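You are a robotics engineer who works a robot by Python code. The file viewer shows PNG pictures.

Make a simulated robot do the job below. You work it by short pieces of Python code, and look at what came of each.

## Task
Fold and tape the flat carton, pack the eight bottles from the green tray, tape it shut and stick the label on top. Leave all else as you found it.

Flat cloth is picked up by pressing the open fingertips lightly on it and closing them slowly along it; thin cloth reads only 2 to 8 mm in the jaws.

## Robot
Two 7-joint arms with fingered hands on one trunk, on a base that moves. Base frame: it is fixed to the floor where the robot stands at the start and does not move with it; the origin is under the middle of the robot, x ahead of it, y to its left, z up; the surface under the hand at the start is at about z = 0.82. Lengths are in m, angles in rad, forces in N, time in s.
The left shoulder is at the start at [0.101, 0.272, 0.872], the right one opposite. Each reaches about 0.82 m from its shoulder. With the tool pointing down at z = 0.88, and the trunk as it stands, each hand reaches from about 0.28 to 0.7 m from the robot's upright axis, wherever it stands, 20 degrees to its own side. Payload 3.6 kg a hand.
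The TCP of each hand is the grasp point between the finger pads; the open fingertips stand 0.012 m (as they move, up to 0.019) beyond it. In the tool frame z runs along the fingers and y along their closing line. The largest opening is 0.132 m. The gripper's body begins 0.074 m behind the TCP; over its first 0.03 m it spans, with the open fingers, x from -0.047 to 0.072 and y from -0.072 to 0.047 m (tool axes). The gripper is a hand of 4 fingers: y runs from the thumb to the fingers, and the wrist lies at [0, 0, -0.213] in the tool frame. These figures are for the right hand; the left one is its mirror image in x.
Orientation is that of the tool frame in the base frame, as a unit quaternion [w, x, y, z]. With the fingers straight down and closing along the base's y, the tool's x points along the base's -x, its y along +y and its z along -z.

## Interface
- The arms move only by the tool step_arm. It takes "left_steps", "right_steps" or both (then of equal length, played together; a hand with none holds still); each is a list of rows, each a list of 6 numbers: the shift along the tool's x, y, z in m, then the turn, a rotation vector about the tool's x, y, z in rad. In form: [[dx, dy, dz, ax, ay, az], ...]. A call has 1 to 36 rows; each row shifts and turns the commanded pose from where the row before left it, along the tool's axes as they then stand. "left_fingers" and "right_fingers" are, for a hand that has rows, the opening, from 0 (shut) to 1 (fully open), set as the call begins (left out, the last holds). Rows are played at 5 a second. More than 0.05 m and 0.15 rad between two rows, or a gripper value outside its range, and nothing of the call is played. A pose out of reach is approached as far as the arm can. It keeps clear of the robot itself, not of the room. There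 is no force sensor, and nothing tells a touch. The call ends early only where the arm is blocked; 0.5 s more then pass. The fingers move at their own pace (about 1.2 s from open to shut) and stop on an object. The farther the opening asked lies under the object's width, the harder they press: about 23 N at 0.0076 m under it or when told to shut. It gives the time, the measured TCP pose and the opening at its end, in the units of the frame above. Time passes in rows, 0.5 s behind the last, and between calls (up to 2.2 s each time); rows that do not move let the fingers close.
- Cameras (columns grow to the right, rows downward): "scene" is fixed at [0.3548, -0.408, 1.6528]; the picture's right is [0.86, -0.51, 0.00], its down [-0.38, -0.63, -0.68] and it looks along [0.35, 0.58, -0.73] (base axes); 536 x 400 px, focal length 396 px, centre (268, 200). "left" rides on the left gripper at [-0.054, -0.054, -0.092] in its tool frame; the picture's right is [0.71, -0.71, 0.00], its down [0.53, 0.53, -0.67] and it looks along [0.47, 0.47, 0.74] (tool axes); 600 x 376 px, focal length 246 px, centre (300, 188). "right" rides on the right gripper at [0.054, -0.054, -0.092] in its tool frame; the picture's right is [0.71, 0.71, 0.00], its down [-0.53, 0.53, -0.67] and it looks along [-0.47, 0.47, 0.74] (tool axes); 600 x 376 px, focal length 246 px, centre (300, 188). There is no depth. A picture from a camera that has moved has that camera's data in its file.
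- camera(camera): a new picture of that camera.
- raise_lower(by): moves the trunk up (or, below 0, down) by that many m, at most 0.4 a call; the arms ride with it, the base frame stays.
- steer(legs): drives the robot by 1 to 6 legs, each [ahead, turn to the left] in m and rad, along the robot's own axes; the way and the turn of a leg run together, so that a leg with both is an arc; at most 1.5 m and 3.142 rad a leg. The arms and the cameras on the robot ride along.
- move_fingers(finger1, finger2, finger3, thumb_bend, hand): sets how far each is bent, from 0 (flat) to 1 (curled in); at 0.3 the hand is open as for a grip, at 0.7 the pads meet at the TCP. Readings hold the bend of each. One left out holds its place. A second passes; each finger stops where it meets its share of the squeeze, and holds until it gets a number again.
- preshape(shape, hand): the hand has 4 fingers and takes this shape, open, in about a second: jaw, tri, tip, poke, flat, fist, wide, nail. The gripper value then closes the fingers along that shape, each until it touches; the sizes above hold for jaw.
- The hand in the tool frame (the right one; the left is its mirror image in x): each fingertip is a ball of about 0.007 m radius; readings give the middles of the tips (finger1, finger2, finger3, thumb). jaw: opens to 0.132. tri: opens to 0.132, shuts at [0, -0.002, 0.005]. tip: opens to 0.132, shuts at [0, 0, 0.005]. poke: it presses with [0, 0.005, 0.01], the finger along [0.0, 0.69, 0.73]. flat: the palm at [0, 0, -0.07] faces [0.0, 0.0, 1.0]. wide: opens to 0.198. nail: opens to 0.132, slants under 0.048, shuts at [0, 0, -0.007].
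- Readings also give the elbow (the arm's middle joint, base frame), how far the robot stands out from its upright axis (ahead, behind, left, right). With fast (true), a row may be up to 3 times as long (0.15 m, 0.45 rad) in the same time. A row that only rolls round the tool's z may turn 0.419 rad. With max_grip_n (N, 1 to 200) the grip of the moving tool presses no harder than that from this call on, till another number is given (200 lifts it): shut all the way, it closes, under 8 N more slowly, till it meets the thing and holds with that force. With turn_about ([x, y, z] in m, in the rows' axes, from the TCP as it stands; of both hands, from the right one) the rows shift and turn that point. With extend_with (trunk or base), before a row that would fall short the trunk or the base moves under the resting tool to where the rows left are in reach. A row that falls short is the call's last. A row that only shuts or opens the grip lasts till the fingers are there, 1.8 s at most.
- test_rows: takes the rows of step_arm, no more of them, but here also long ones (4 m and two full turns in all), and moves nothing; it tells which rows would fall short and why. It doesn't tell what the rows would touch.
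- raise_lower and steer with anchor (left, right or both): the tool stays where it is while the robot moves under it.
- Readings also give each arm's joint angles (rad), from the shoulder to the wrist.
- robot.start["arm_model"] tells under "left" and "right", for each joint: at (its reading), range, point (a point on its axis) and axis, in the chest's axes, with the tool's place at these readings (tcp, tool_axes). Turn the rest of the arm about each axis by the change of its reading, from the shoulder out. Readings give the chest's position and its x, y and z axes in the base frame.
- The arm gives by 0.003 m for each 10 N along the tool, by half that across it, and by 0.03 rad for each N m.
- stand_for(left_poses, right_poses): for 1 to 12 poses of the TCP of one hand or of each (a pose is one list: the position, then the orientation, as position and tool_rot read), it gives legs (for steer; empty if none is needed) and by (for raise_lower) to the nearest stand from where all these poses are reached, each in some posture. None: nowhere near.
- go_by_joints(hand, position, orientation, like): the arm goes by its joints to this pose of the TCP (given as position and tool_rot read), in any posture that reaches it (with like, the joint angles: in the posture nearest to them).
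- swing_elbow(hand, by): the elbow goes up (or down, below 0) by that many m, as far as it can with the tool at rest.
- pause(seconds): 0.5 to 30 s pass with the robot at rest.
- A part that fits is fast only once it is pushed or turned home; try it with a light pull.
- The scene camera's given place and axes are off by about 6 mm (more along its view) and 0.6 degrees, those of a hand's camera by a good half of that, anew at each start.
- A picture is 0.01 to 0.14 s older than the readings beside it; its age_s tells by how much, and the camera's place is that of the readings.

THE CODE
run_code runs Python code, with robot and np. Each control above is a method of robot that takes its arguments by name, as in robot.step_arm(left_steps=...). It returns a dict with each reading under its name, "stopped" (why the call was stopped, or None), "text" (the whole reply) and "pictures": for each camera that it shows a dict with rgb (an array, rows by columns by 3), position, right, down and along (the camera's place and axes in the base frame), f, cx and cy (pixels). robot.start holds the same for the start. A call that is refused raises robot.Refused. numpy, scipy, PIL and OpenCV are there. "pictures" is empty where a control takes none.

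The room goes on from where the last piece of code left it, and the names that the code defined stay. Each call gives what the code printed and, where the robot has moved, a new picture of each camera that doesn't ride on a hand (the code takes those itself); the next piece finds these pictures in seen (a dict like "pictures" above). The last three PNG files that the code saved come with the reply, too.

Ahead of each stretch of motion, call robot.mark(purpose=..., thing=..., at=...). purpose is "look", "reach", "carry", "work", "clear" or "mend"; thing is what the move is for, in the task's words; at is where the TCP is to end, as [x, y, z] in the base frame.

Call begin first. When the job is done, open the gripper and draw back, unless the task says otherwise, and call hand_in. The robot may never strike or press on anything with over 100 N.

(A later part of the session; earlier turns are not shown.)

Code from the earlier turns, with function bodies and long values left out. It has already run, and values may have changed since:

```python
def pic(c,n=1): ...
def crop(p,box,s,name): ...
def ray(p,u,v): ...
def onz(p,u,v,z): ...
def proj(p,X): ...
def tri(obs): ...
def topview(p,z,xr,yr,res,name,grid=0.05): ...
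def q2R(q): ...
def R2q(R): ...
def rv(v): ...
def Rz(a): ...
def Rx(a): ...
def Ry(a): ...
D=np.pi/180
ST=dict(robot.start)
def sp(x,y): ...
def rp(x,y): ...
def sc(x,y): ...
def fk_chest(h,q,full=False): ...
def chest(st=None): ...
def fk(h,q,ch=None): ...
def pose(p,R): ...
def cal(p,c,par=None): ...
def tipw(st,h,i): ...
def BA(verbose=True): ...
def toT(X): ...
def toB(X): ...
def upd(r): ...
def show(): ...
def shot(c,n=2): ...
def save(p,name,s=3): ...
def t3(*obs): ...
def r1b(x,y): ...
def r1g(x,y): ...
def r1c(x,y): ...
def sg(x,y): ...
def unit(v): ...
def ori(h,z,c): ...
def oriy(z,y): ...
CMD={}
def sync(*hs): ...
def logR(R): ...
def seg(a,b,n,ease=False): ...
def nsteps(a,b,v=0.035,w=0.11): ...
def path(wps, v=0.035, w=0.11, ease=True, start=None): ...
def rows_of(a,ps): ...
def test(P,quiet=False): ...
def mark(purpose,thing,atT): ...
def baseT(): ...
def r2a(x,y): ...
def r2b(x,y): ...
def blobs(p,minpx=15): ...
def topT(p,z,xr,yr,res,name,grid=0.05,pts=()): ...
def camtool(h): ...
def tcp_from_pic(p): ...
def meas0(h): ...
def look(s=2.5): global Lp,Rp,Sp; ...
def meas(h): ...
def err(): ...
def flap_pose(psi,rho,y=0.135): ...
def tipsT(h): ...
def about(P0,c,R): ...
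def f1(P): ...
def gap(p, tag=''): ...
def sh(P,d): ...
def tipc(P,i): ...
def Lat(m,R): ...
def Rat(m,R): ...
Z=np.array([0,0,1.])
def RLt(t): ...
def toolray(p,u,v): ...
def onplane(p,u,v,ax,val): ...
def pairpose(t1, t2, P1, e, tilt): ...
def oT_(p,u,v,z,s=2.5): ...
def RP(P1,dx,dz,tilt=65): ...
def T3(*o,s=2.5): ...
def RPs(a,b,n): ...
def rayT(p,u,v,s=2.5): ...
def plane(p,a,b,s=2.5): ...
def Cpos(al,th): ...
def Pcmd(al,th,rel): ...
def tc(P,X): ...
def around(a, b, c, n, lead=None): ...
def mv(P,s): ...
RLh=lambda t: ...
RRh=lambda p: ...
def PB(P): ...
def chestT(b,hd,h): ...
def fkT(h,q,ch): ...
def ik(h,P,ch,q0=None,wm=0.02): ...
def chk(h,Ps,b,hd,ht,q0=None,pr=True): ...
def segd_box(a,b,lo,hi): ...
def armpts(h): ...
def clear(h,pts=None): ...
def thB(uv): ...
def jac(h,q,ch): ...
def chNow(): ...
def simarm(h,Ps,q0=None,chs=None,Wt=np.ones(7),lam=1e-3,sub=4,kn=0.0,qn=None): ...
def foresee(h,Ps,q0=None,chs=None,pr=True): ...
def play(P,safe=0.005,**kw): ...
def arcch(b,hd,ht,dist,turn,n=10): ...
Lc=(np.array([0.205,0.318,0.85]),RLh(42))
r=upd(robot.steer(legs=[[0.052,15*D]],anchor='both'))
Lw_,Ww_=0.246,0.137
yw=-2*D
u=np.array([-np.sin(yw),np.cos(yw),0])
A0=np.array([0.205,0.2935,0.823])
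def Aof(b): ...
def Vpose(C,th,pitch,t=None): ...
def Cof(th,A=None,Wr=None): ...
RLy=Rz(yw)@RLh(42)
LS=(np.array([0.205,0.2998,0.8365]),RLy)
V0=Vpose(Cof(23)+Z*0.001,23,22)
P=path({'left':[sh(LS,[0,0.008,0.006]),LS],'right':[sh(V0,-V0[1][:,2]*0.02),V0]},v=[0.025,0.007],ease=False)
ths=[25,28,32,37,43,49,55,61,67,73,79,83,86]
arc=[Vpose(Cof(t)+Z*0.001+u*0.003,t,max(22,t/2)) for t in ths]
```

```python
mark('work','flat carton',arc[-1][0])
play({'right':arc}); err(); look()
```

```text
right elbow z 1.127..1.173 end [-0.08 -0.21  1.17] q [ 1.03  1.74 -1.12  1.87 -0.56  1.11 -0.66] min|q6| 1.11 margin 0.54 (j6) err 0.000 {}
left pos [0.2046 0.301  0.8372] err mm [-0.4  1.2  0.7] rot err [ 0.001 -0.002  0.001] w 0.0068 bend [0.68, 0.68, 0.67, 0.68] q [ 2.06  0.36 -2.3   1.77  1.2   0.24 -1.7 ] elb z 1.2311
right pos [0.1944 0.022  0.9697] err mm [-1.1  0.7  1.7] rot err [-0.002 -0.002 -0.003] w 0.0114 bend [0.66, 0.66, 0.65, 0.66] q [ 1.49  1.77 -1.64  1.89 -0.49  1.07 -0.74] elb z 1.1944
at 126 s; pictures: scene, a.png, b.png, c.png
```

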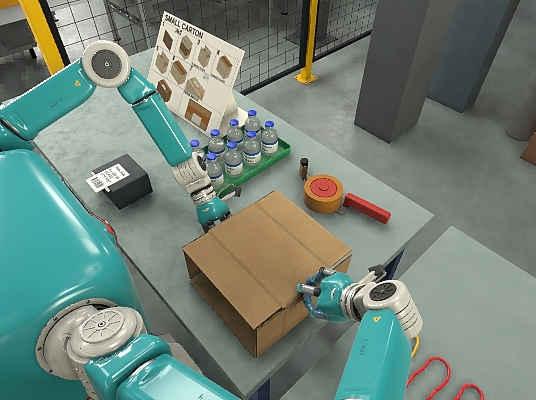

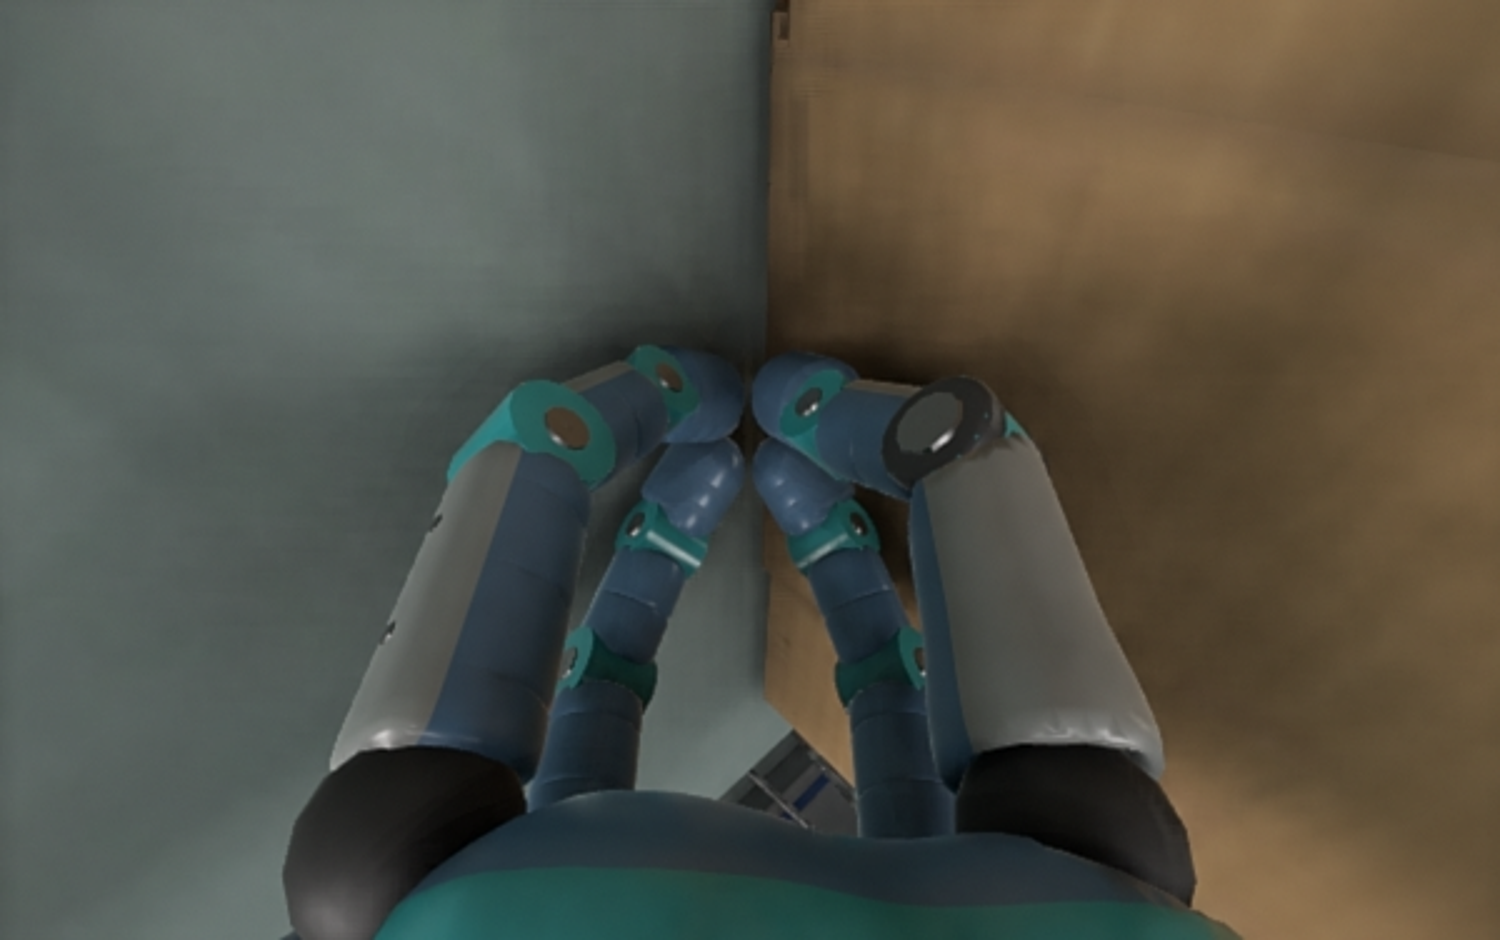

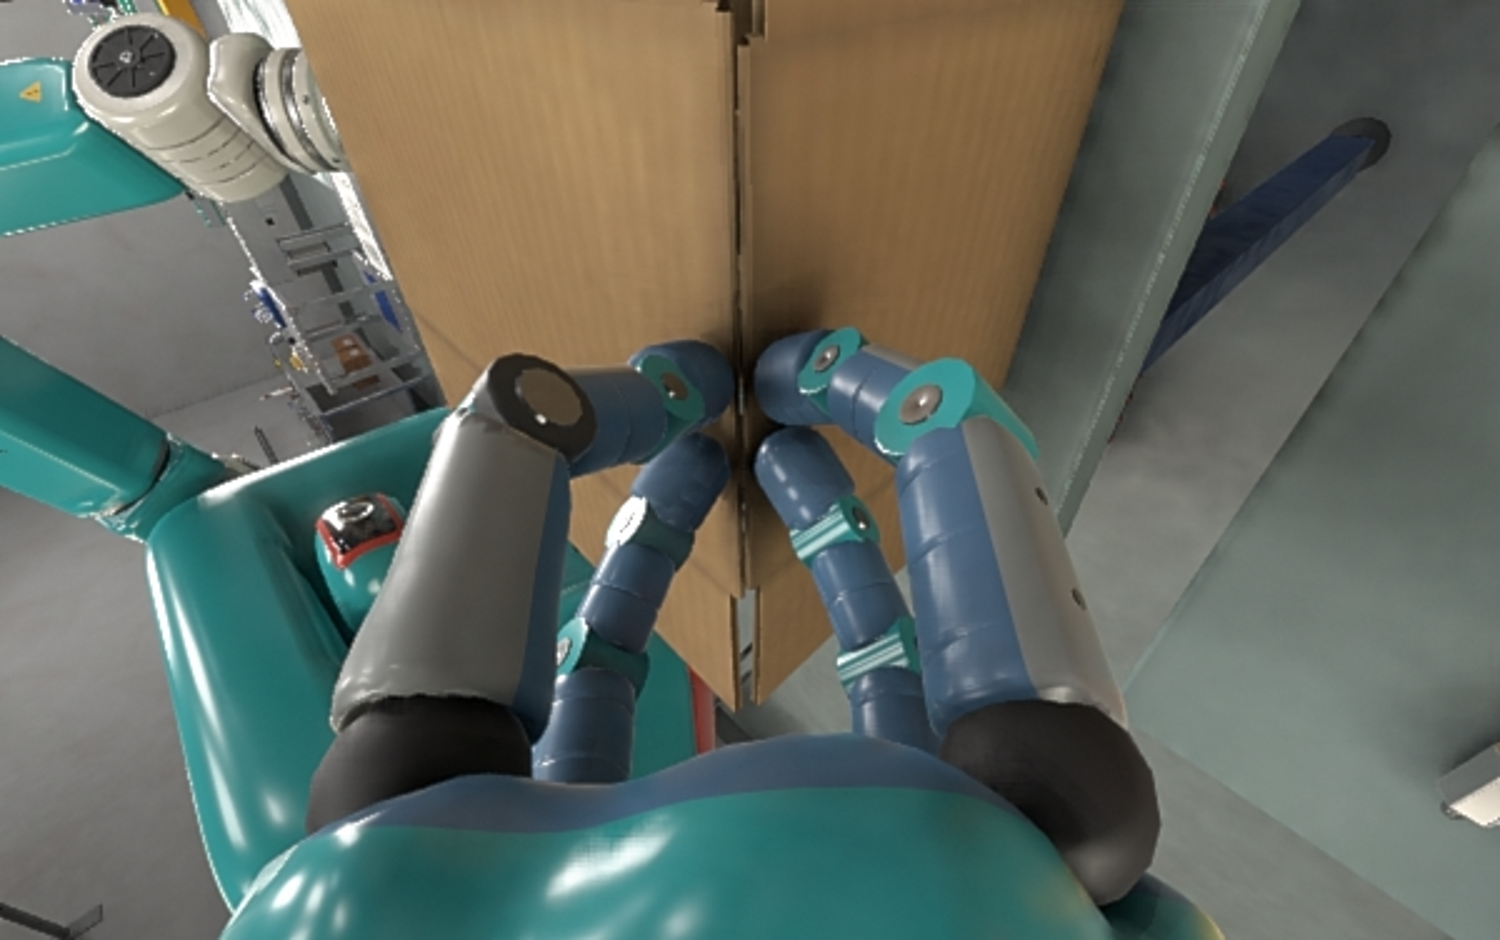

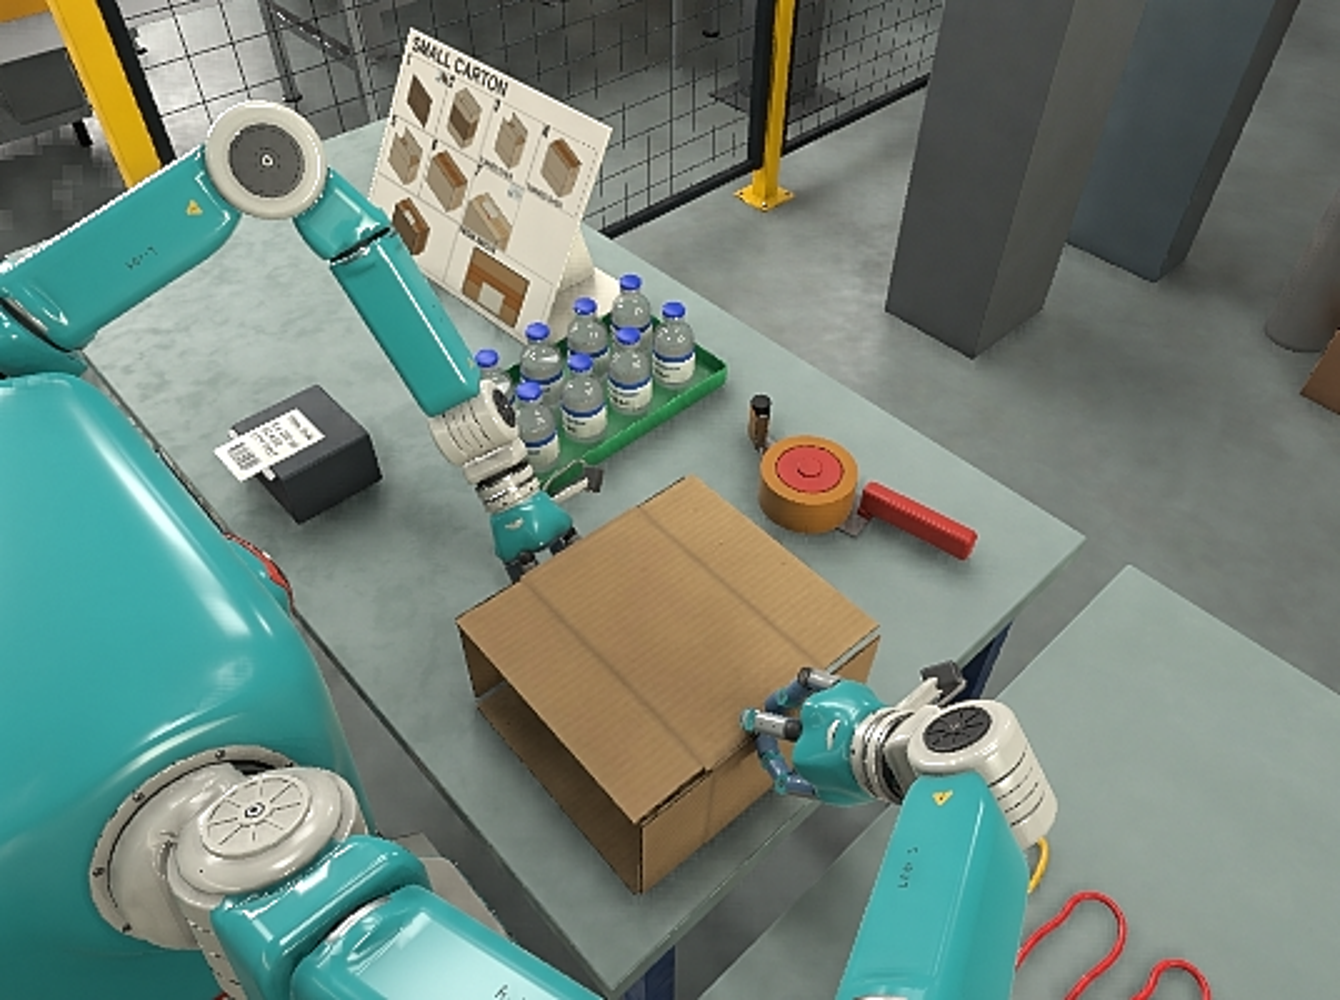

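```python
print('C notch top',T3((Sp,706,769),(Rp,737,597)),'C flap corner',T3((Sp,638,821),(Rp,737,708)),'far notch',T3((Sp,826,666),(Rp,722,10)))
print('D corner',oT_(Sp,637,890,0.8205),'A corner',oT_(Sp,479,710,0.8215), 'A (left cam)',oT_(Lp,768,690,0.822),oT_(Lp,773,40,0.822))
for uv in [(457,622),(638,821),(879,624),(691,476),(523,581)]: print(uv,[np.round(oT_(Sp,*uv,z)[:2],4) for z in (0.960,0.964)])
print('D edge',[np.round(oT_(Rp,*uv,0.8215),4) for uv in [(1120,5),(1010,385)]])
print(Cof(86),np.round(tipsT('right'),4))
```

```text
C notch top (array([0.1306, 0.0344, 0.9636]), [[0.1, 0.3], [-0.8, -0.4]]) C flap corner (array([0.0655, 0.0384, 0.9634]), [[0.1, 0.3], [-0.5, -0.3]]) far notch (array([0.2634, 0.0313, 0.9652]), [[-0.1, 1.9], [-9.1, -8.5]])
D corner [0.0672 0.046  0.8205] A corner [0.0697 0.277  0.8215] A (left cam) [0.0675 0.2837 0.822 ] [0.2654 0.2816 0.822 ]
(457, 622) [array([0.0711, 0.2789]), array([0.0699, 0.2761])]
(638, 821) [array([0.0667, 0.0402]), array([0.0655, 0.0387])]
(879, 624) [array([0.3358, 0.0334]), array([0.333, 0.032])]
(691, 476) [array([0.3394, 0.2707]), array([0.3366, 0.2679])]
(523, 581) [array([0.1396, 0.2767]), array([0.138 , 0.2738])]
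D edge [array([0.2536, 0.0325, 0.8215]), array([0.1359, 0.0327, 0.8215])]
[0.1957 0.0262 0.9597] [[0.2035 0.0199 0.9592]
 [0.1853 0.0201 0.9593]
 [0.1849 0.0339 0.973 ]
 [0.2033 0.0318 0.9727]]
at 126 s; pictures: none, as the robot has not moved
```

```python
Dh=np.array([0.1965,0.0365,0.823]); Ww_=0.138
def Vtop(th,pre,pitch=None,tang=0.0):
    rad=-u*np.cos(th*D)+Z*np.sin(th*D); tan=u*np.sin(th*D)+Z*np.cos(th*D)
    return Vpose(Dh+rad*(Ww_-pre)+tan*tang,th,th/2 if pitch is None else pitch)
print(Vtop(88,0)[0],CMD['right'][0])
ths=[88,88,89,91,94,98,103,108,113,117,120,122]; pres=[0.002,0.0045,0.005,0.005,0.005,0.005,0.0045,0.004,0.0035,0.003,0.0025,0.0025]
Rr=[Vtop(t,p_,tang=0.001) for t,p_ in zip(ths,pres)]
L0=CMD['left']; bk=[0,0,0.004,0.015,0.035,0.06,0.09,0.12,0.145,0.16,0.168,0.17]
Lr=[sh(L0,-L0[1][:,2]*b+u*b*0.1) for b in bk]
mark('work','flat carton',Rr[-1][0])
play({'right':Rr,'left':Lr}); err(); look()
```

```text
[0.1961 0.0239 0.9684] [0.1955 0.0213 0.968 ]
  right elbow z 1.169..1.192 end [-0.02 -0.19  1.17] q [ 1.33  1.54 -1.24  2.09 -1.06  1.06 -0.03] min|q6| 1.03 margin 0.42 (j4) err 0.000 {}
  left elbow z 1.224..1.324 end [0.08 0.73 1.32] q [ 2.3   0.86 -2.4   2.02  0.34  0.42 -0.99] min|q6| 0.18 margin 0.15 (j3) err 0.000 {'bottles': 0.058}
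left pos [0.209  0.4296 0.9629] err mm [-0.6 -0.9  0.1] rot err [ 0.001 -0.001  0.001] w 0.0075 bend [0.68, 0.68, 0.67, 0.68] q [ 2.36  0.8  -2.48  2.02  0.58  0.45 -1.2 ] elb z 1.3377
right pos [0.1982 0.1048 0.9502] err mm [-0.6  1.5  2.3] rot err [ 0.004 -0.005  0.001] w 0.0122 bend [0.66, 0.67, 0.69, 0.66] q [ 1.7   1.56 -1.7   2.1  -0.96  0.93 -0.12] elb z 1.2114
at 129 s; pictures: scene, a.png, b.png, c.png
```

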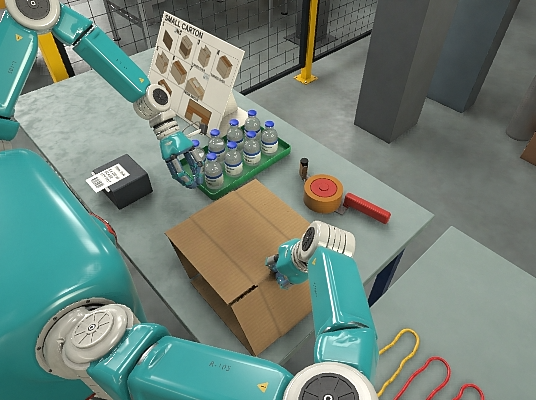

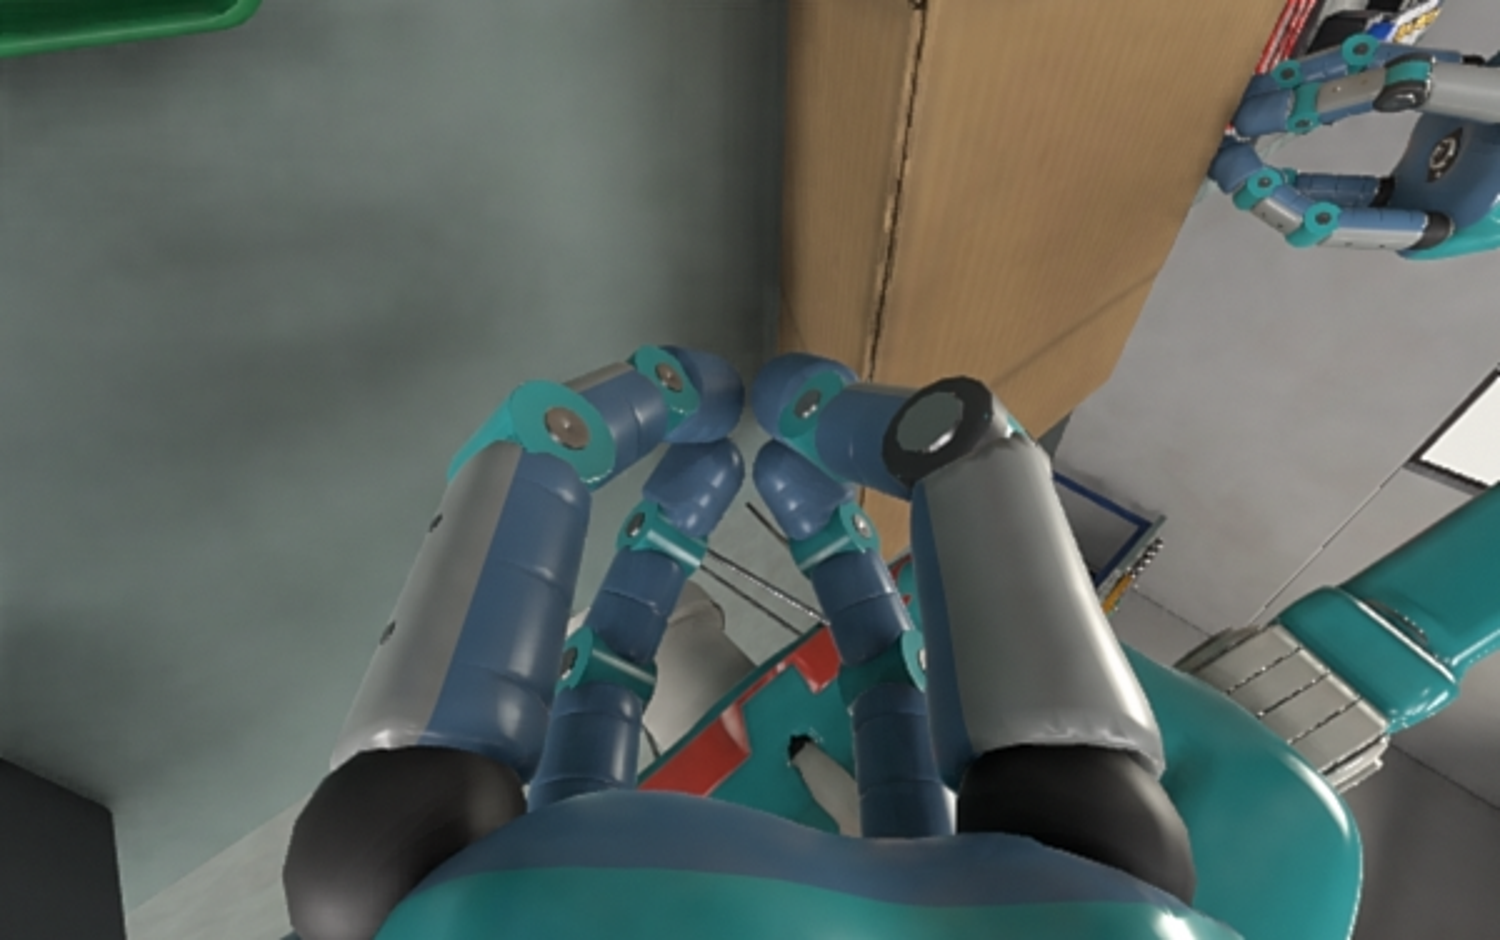

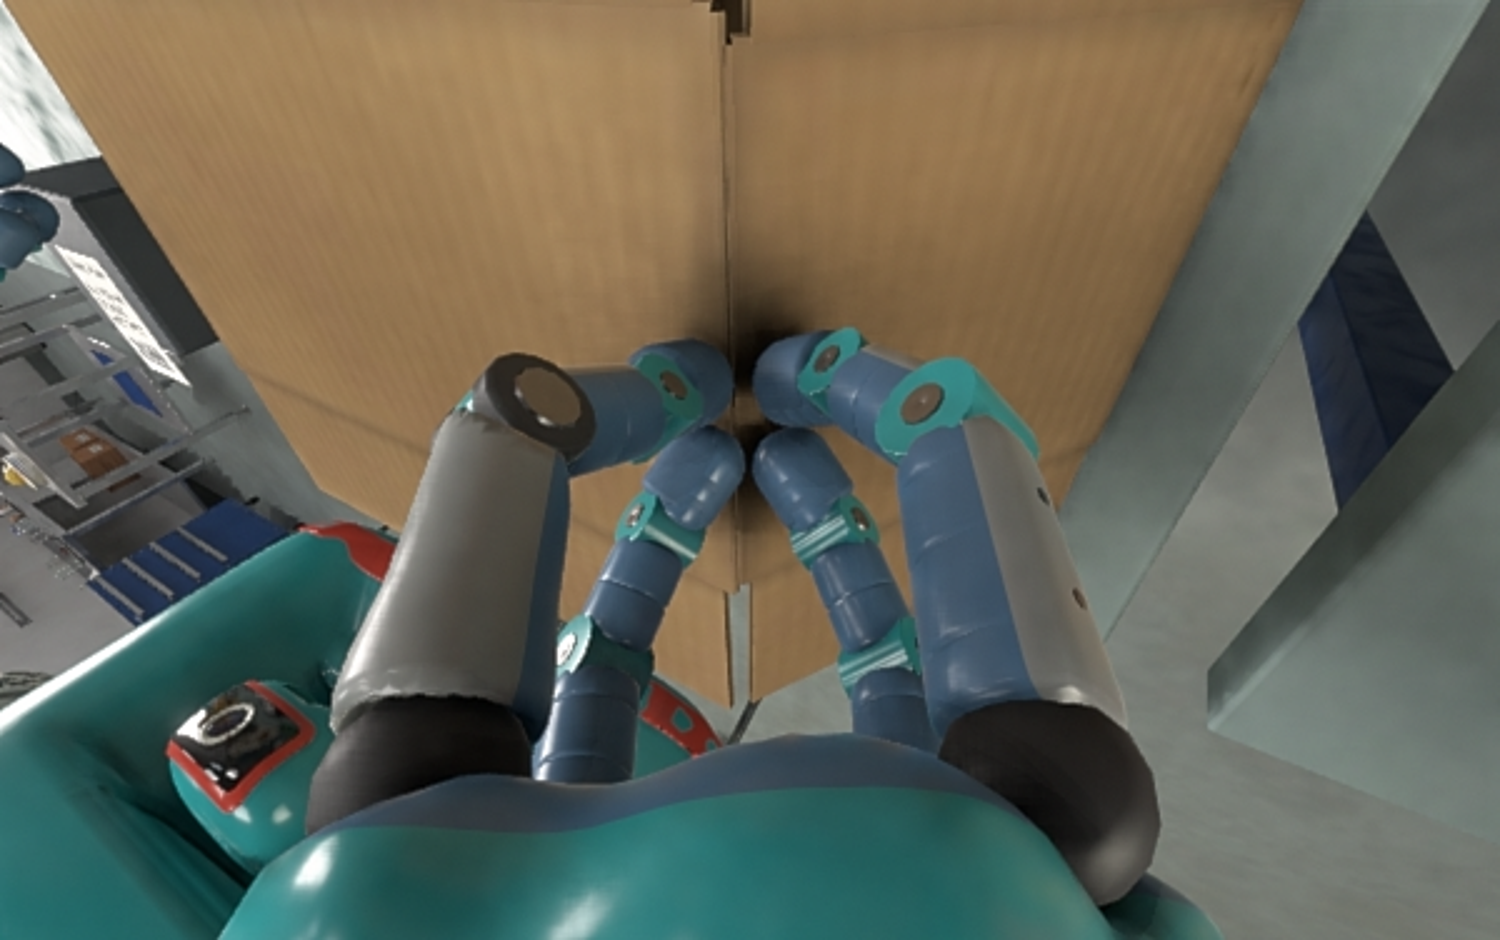

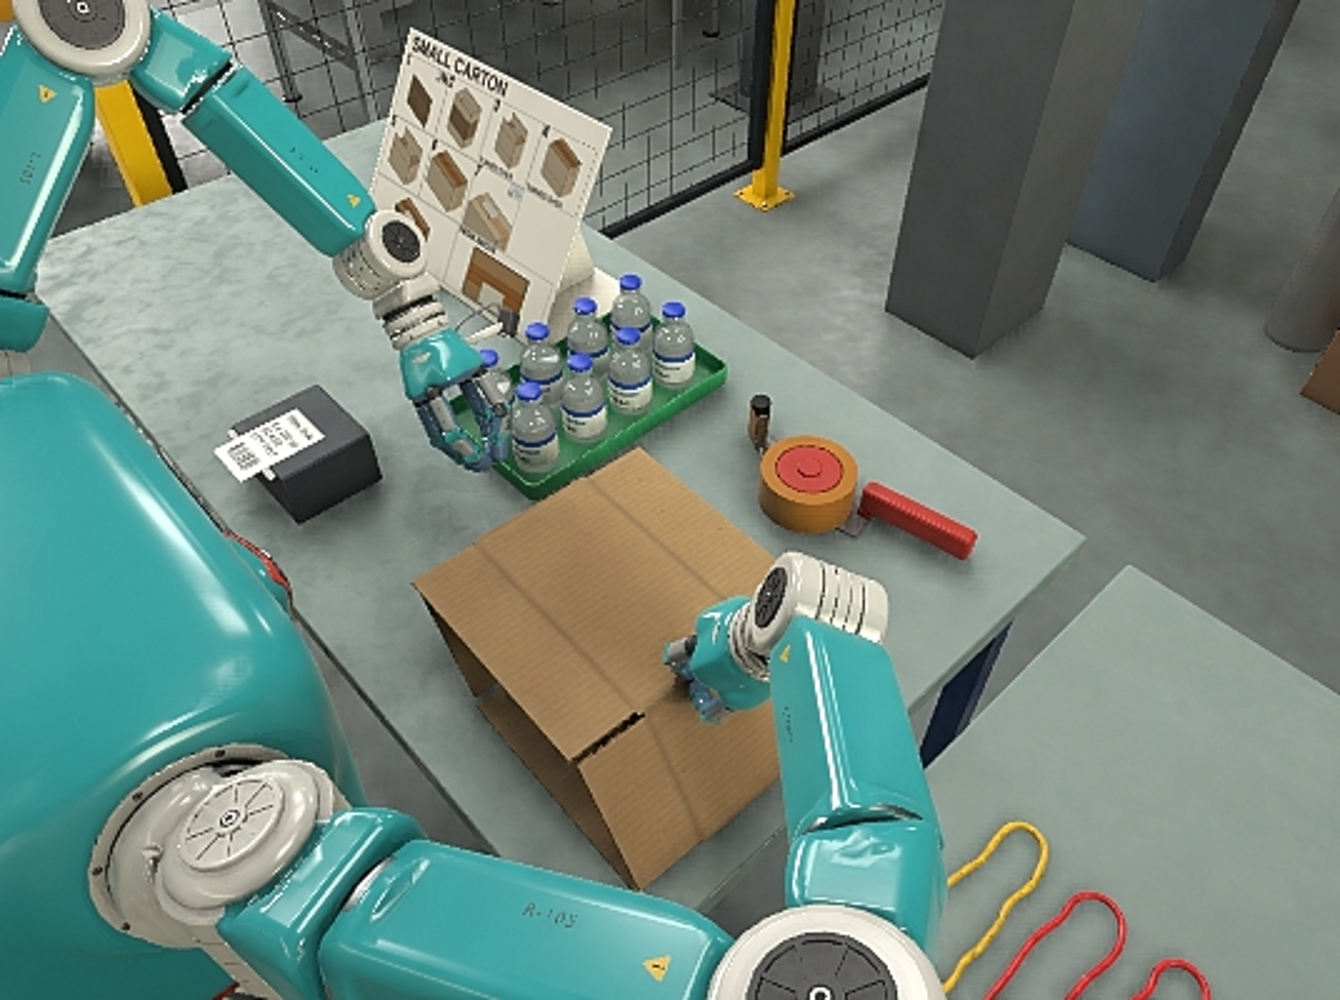

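```python
ths=[120,116,110,104,98,93,89]; pres=[0.002,0.002,0.0015,0.001,0.0,-0.001,-0.002]
Rr=[Vtop(t,p_) for t,p_ in zip(ths,pres)]
mark('clear','flat carton',Rr[-1][0])
play({'right':Rr}); err(); look()
```

```text
right elbow z 1.186..1.205 end [-0.08 -0.21  1.19] q [ 1.29  1.75 -1.39  1.89 -0.56  1.08 -0.65] min|q6| 0.95 margin 0.43 (j4) err 0.000 {}
left pos [0.209  0.4293 0.9627] err mm [-0.6 -1.2 -0.1] rot err [ 0.001 -0.001  0.001] w 0.0075 bend [0.68, 0.68, 0.67, 0.68] q [ 2.36  0.8  -2.48  2.02  0.58  0.45 -1.2 ] elb z 1.3377
right pos [0.1949 0.0268 0.9694] err mm [-1.3  0.5 -1.1] rot err [-0.001 -0.004  0.001] w 0.0119 bend [0.66, 0.67, 0.67, 0.66] q [ 1.51  1.76 -1.64  1.91 -0.53  1.05 -0.7 ] elb z 1.1977
at 130 s; pictures: scene, a.png, b.png, c.png
```

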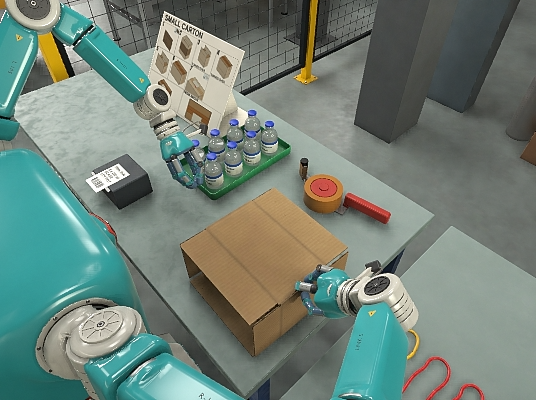

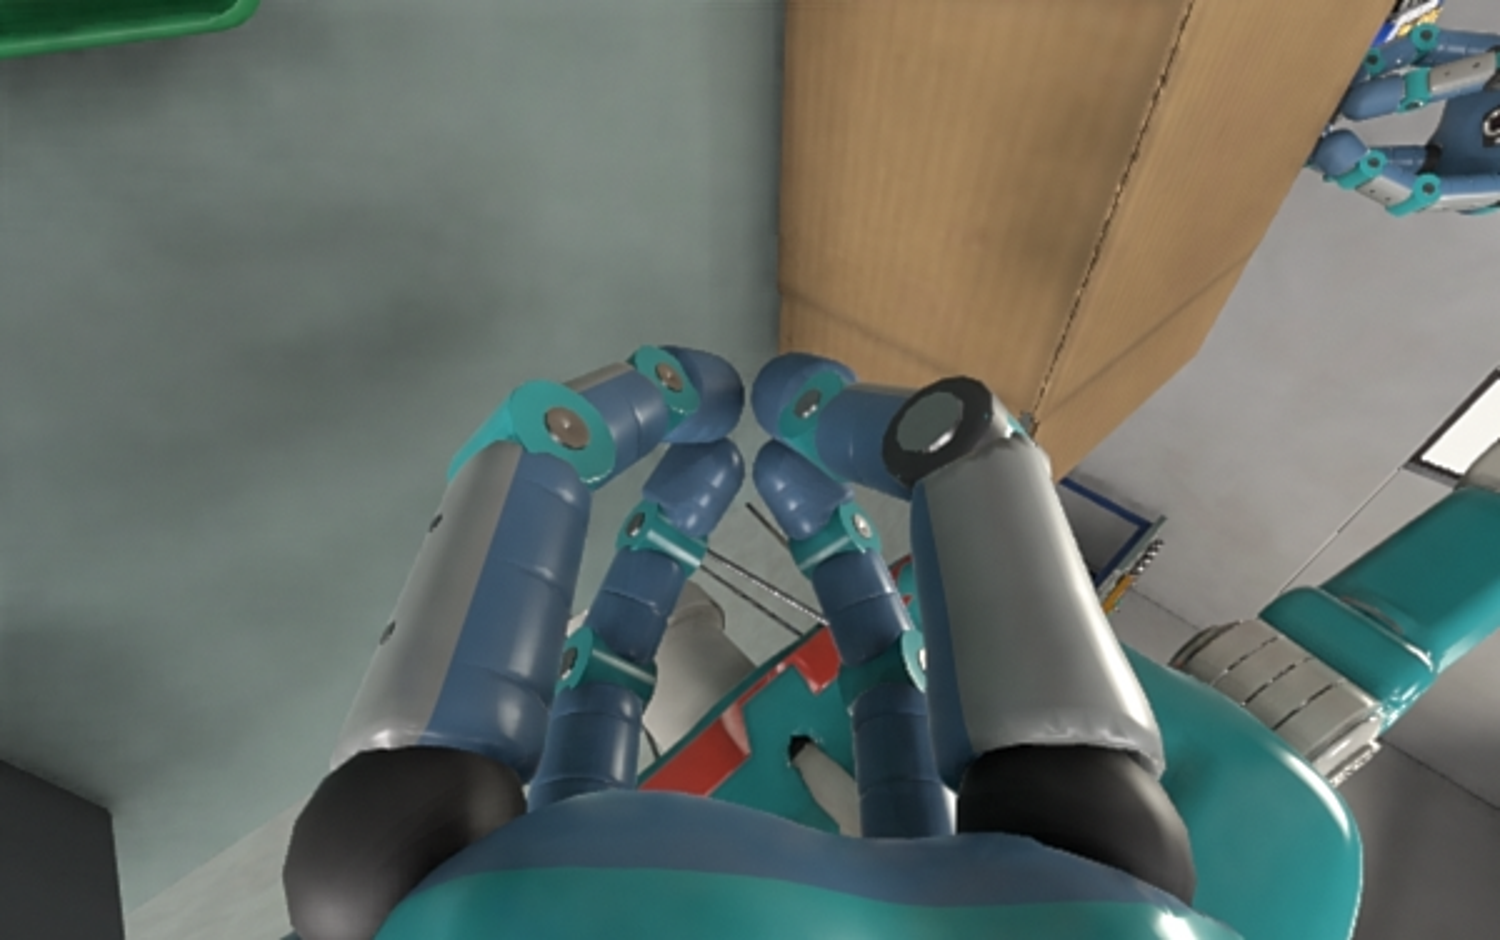

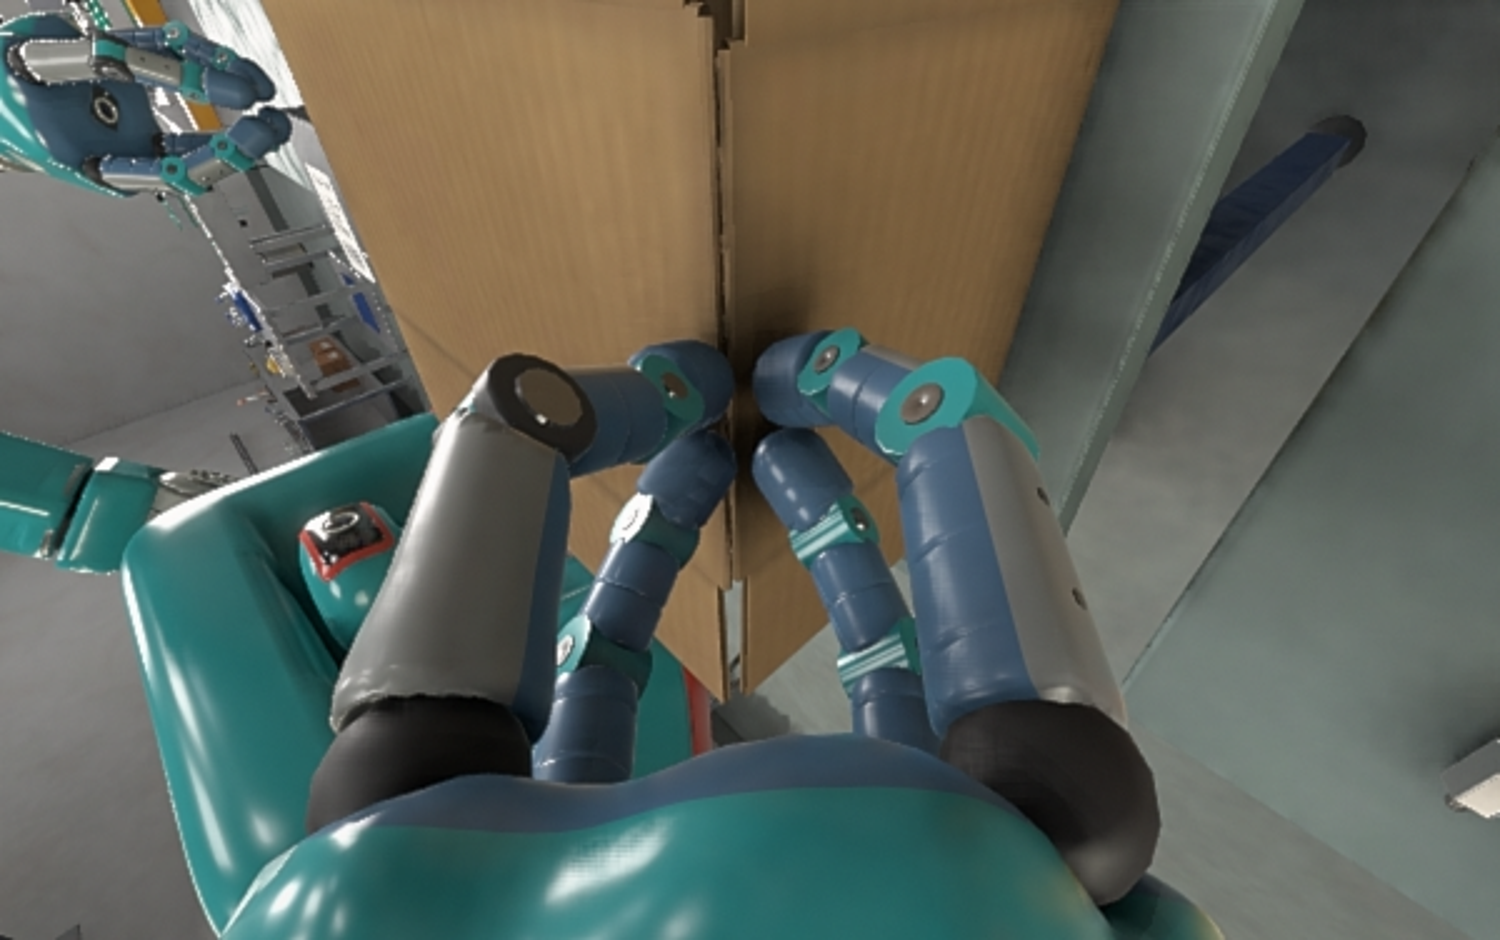

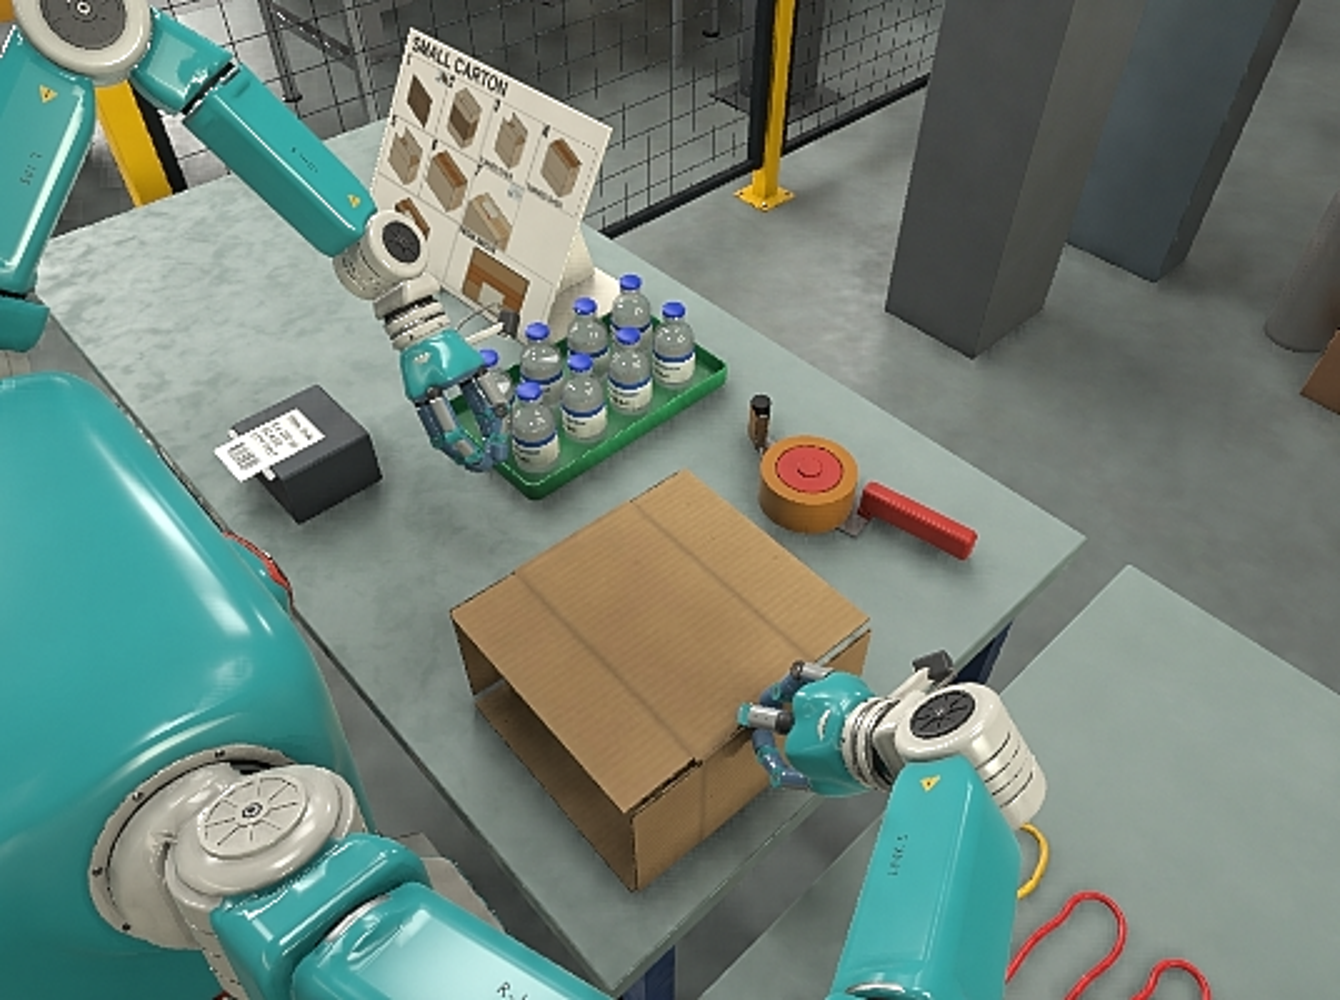

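```python
rr=0.0465; zt=0.011
MID={'left':np.array([rr/2,-rr/2,zt]),'right':np.array([-rr/2,-rr/2,zt])}
def atp(pt,R,o): return (np.asarray(pt,float)-R@o,R)
cen=np.array([0.2005,0.161,0.897]); hl=0.126+0.0075
def clampP(c,g,roll=0,yaw=yw,pitch=30):
    Rw=Rz(yaw)@Ry(-roll*D); uu=Rz(yaw)@np.array([0,1.,0])
    return atp(c+uu*(hl+g),Rw@RLh(90-pitch),MID['left']),atp(c-uu*(hl+g),Rw@RRh(pitch),MID['right'])
Lh,Rh=clampP(cen,0.014)
R0=CMD['right']
P=path({'left':[sh(Lh,[0,0.04,0.035]),Lh],'right':[(R0[0]+np.array([0,-0.04,-0.005]),Rz(yw)@RRh(38)),Rh]},v=0.02,ease=False)
oL_,_=foresee('left',P['left']); oR_,_=foresee('right',P['right'])
def rollpath(c0,g,c1,yaw1=yw):
    L=[];R=[]
    for ro in [0,3,8,15,23,31,39,47,55,63,71,78,84,88,90,90]:
        need=0.82+0.134*np.sin(ro*D)+0.071*np.cos(ro*D)+0.012+0.005*np.cos(ro*D)
        s=ro/90; c=c0+(c1-c0)*s; c[2]=max(need,c0[2]+0.008)
        l,r_=clampP(c,g,ro,yw+(yaw1-yw)*s); L.append(l);R.append(r_)
    return L,R
L,Rr=rollpath(cen,-0.0035,np.array([0.225,0.17,0.954]),0)
foresee('left',L,oL_[-1][0]); foresee('right',Rr,oR_[-1][0]); print(L[-1][0],Rr[-1][0])
```

```text
left elbow z 1.139..1.304 end [0.15 0.75 1.14] q [ 1.61  0.77 -1.86  1.88  0.21  0.17 -1.15] min|q6| 0.17 margin 0.20 (j3) err 0.000 {'bottles': 0.035}
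  right elbow z 1.128..1.193 end [-0.06 -0.22  1.13] q [ 0.91  1.61 -1.36  1.62 -0.25  1.13 -1.19] min|q6| 1.09 margin 0.65 (j4) err 0.000 {}
  left elbow z 1.087..1.172 end [0.14 0.77 1.09] q [ 1.41  0.79 -1.71  2.1  -0.81 -0.72 -1.72] min|q6| 0.04 margin 0.35 (j4) err 0.000 {'bottles': 0.042}
  right elbow z 1.068..1.160 end [-0.12 -0.23  1.07] q [ 0.13  1.51 -0.45  1.81  0.21  0.79 -2.85] min|q6| 0.76 margin 0.12 (j7) err 0.000 {}
[0.248 0.326 0.966] [0.248 0.014 0.966]
at 130 s; pictures: none, as the robot has not moved
```

```python
mark('reach','flat carton',Rh[0])
Pa_={h:v[:2] for h,v in P.items()}
play(P,left_fingers=0.6,right_fingers=0.6); err(); print(ST['left_fingertips'],ST['right_fingertips']); look()
```

```text
left elbow z 1.139..1.304 end [0.15 0.75 1.14] q [ 1.61  0.77 -1.86  1.88  0.21  0.17 -1.15] min|q6| 0.17 margin 0.20 (j3) err 0.000 {'bottles': 0.035}
  right elbow z 1.128..1.193 end [-0.06 -0.22  1.13] q [ 0.91  1.61 -1.36  1.62 -0.25  1.13 -1.19] min|q6| 1.09 margin 0.65 (j4) err 0.000 {}
left pos [0.2046 0.3349 0.8748] err mm [-1.9  0.6  0.8] rot err [-0.001 -0.003 -0.001] w 0.0785 bend [0.46, 0.46, 0.46, 0.46] q [ 1.68  0.75 -1.95  1.88  0.64  0.2  -1.54] elb z 1.1575
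right pos [ 0.193  -0.0116  0.8716] err mm [-1.5  0.7 -2.5] rot err [-0.002  0.003 -0.   ] w 0.0794 bend [0.46, 0.46, 0.46, 0.46] q [ 1.22  1.61 -1.76  1.62 -0.13  1.11 -1.31] elb z 1.1497
[[-0.0452, 0.0, 0.0057], [0.0, 0.0465, 0.0047], [0.0466, 0.0002, 0.0052], [0.0002, -0.0463, 0.0057]] [[0.0462, 0.0008, 0.005], [-0.0001, 0.0452, 0.0049], [-0.0462, 0.0, 0.0055], [0.0003, -0.0466, 0.0055]]
at 133 s; pictures: scene, a.png, b.png, c.png
```

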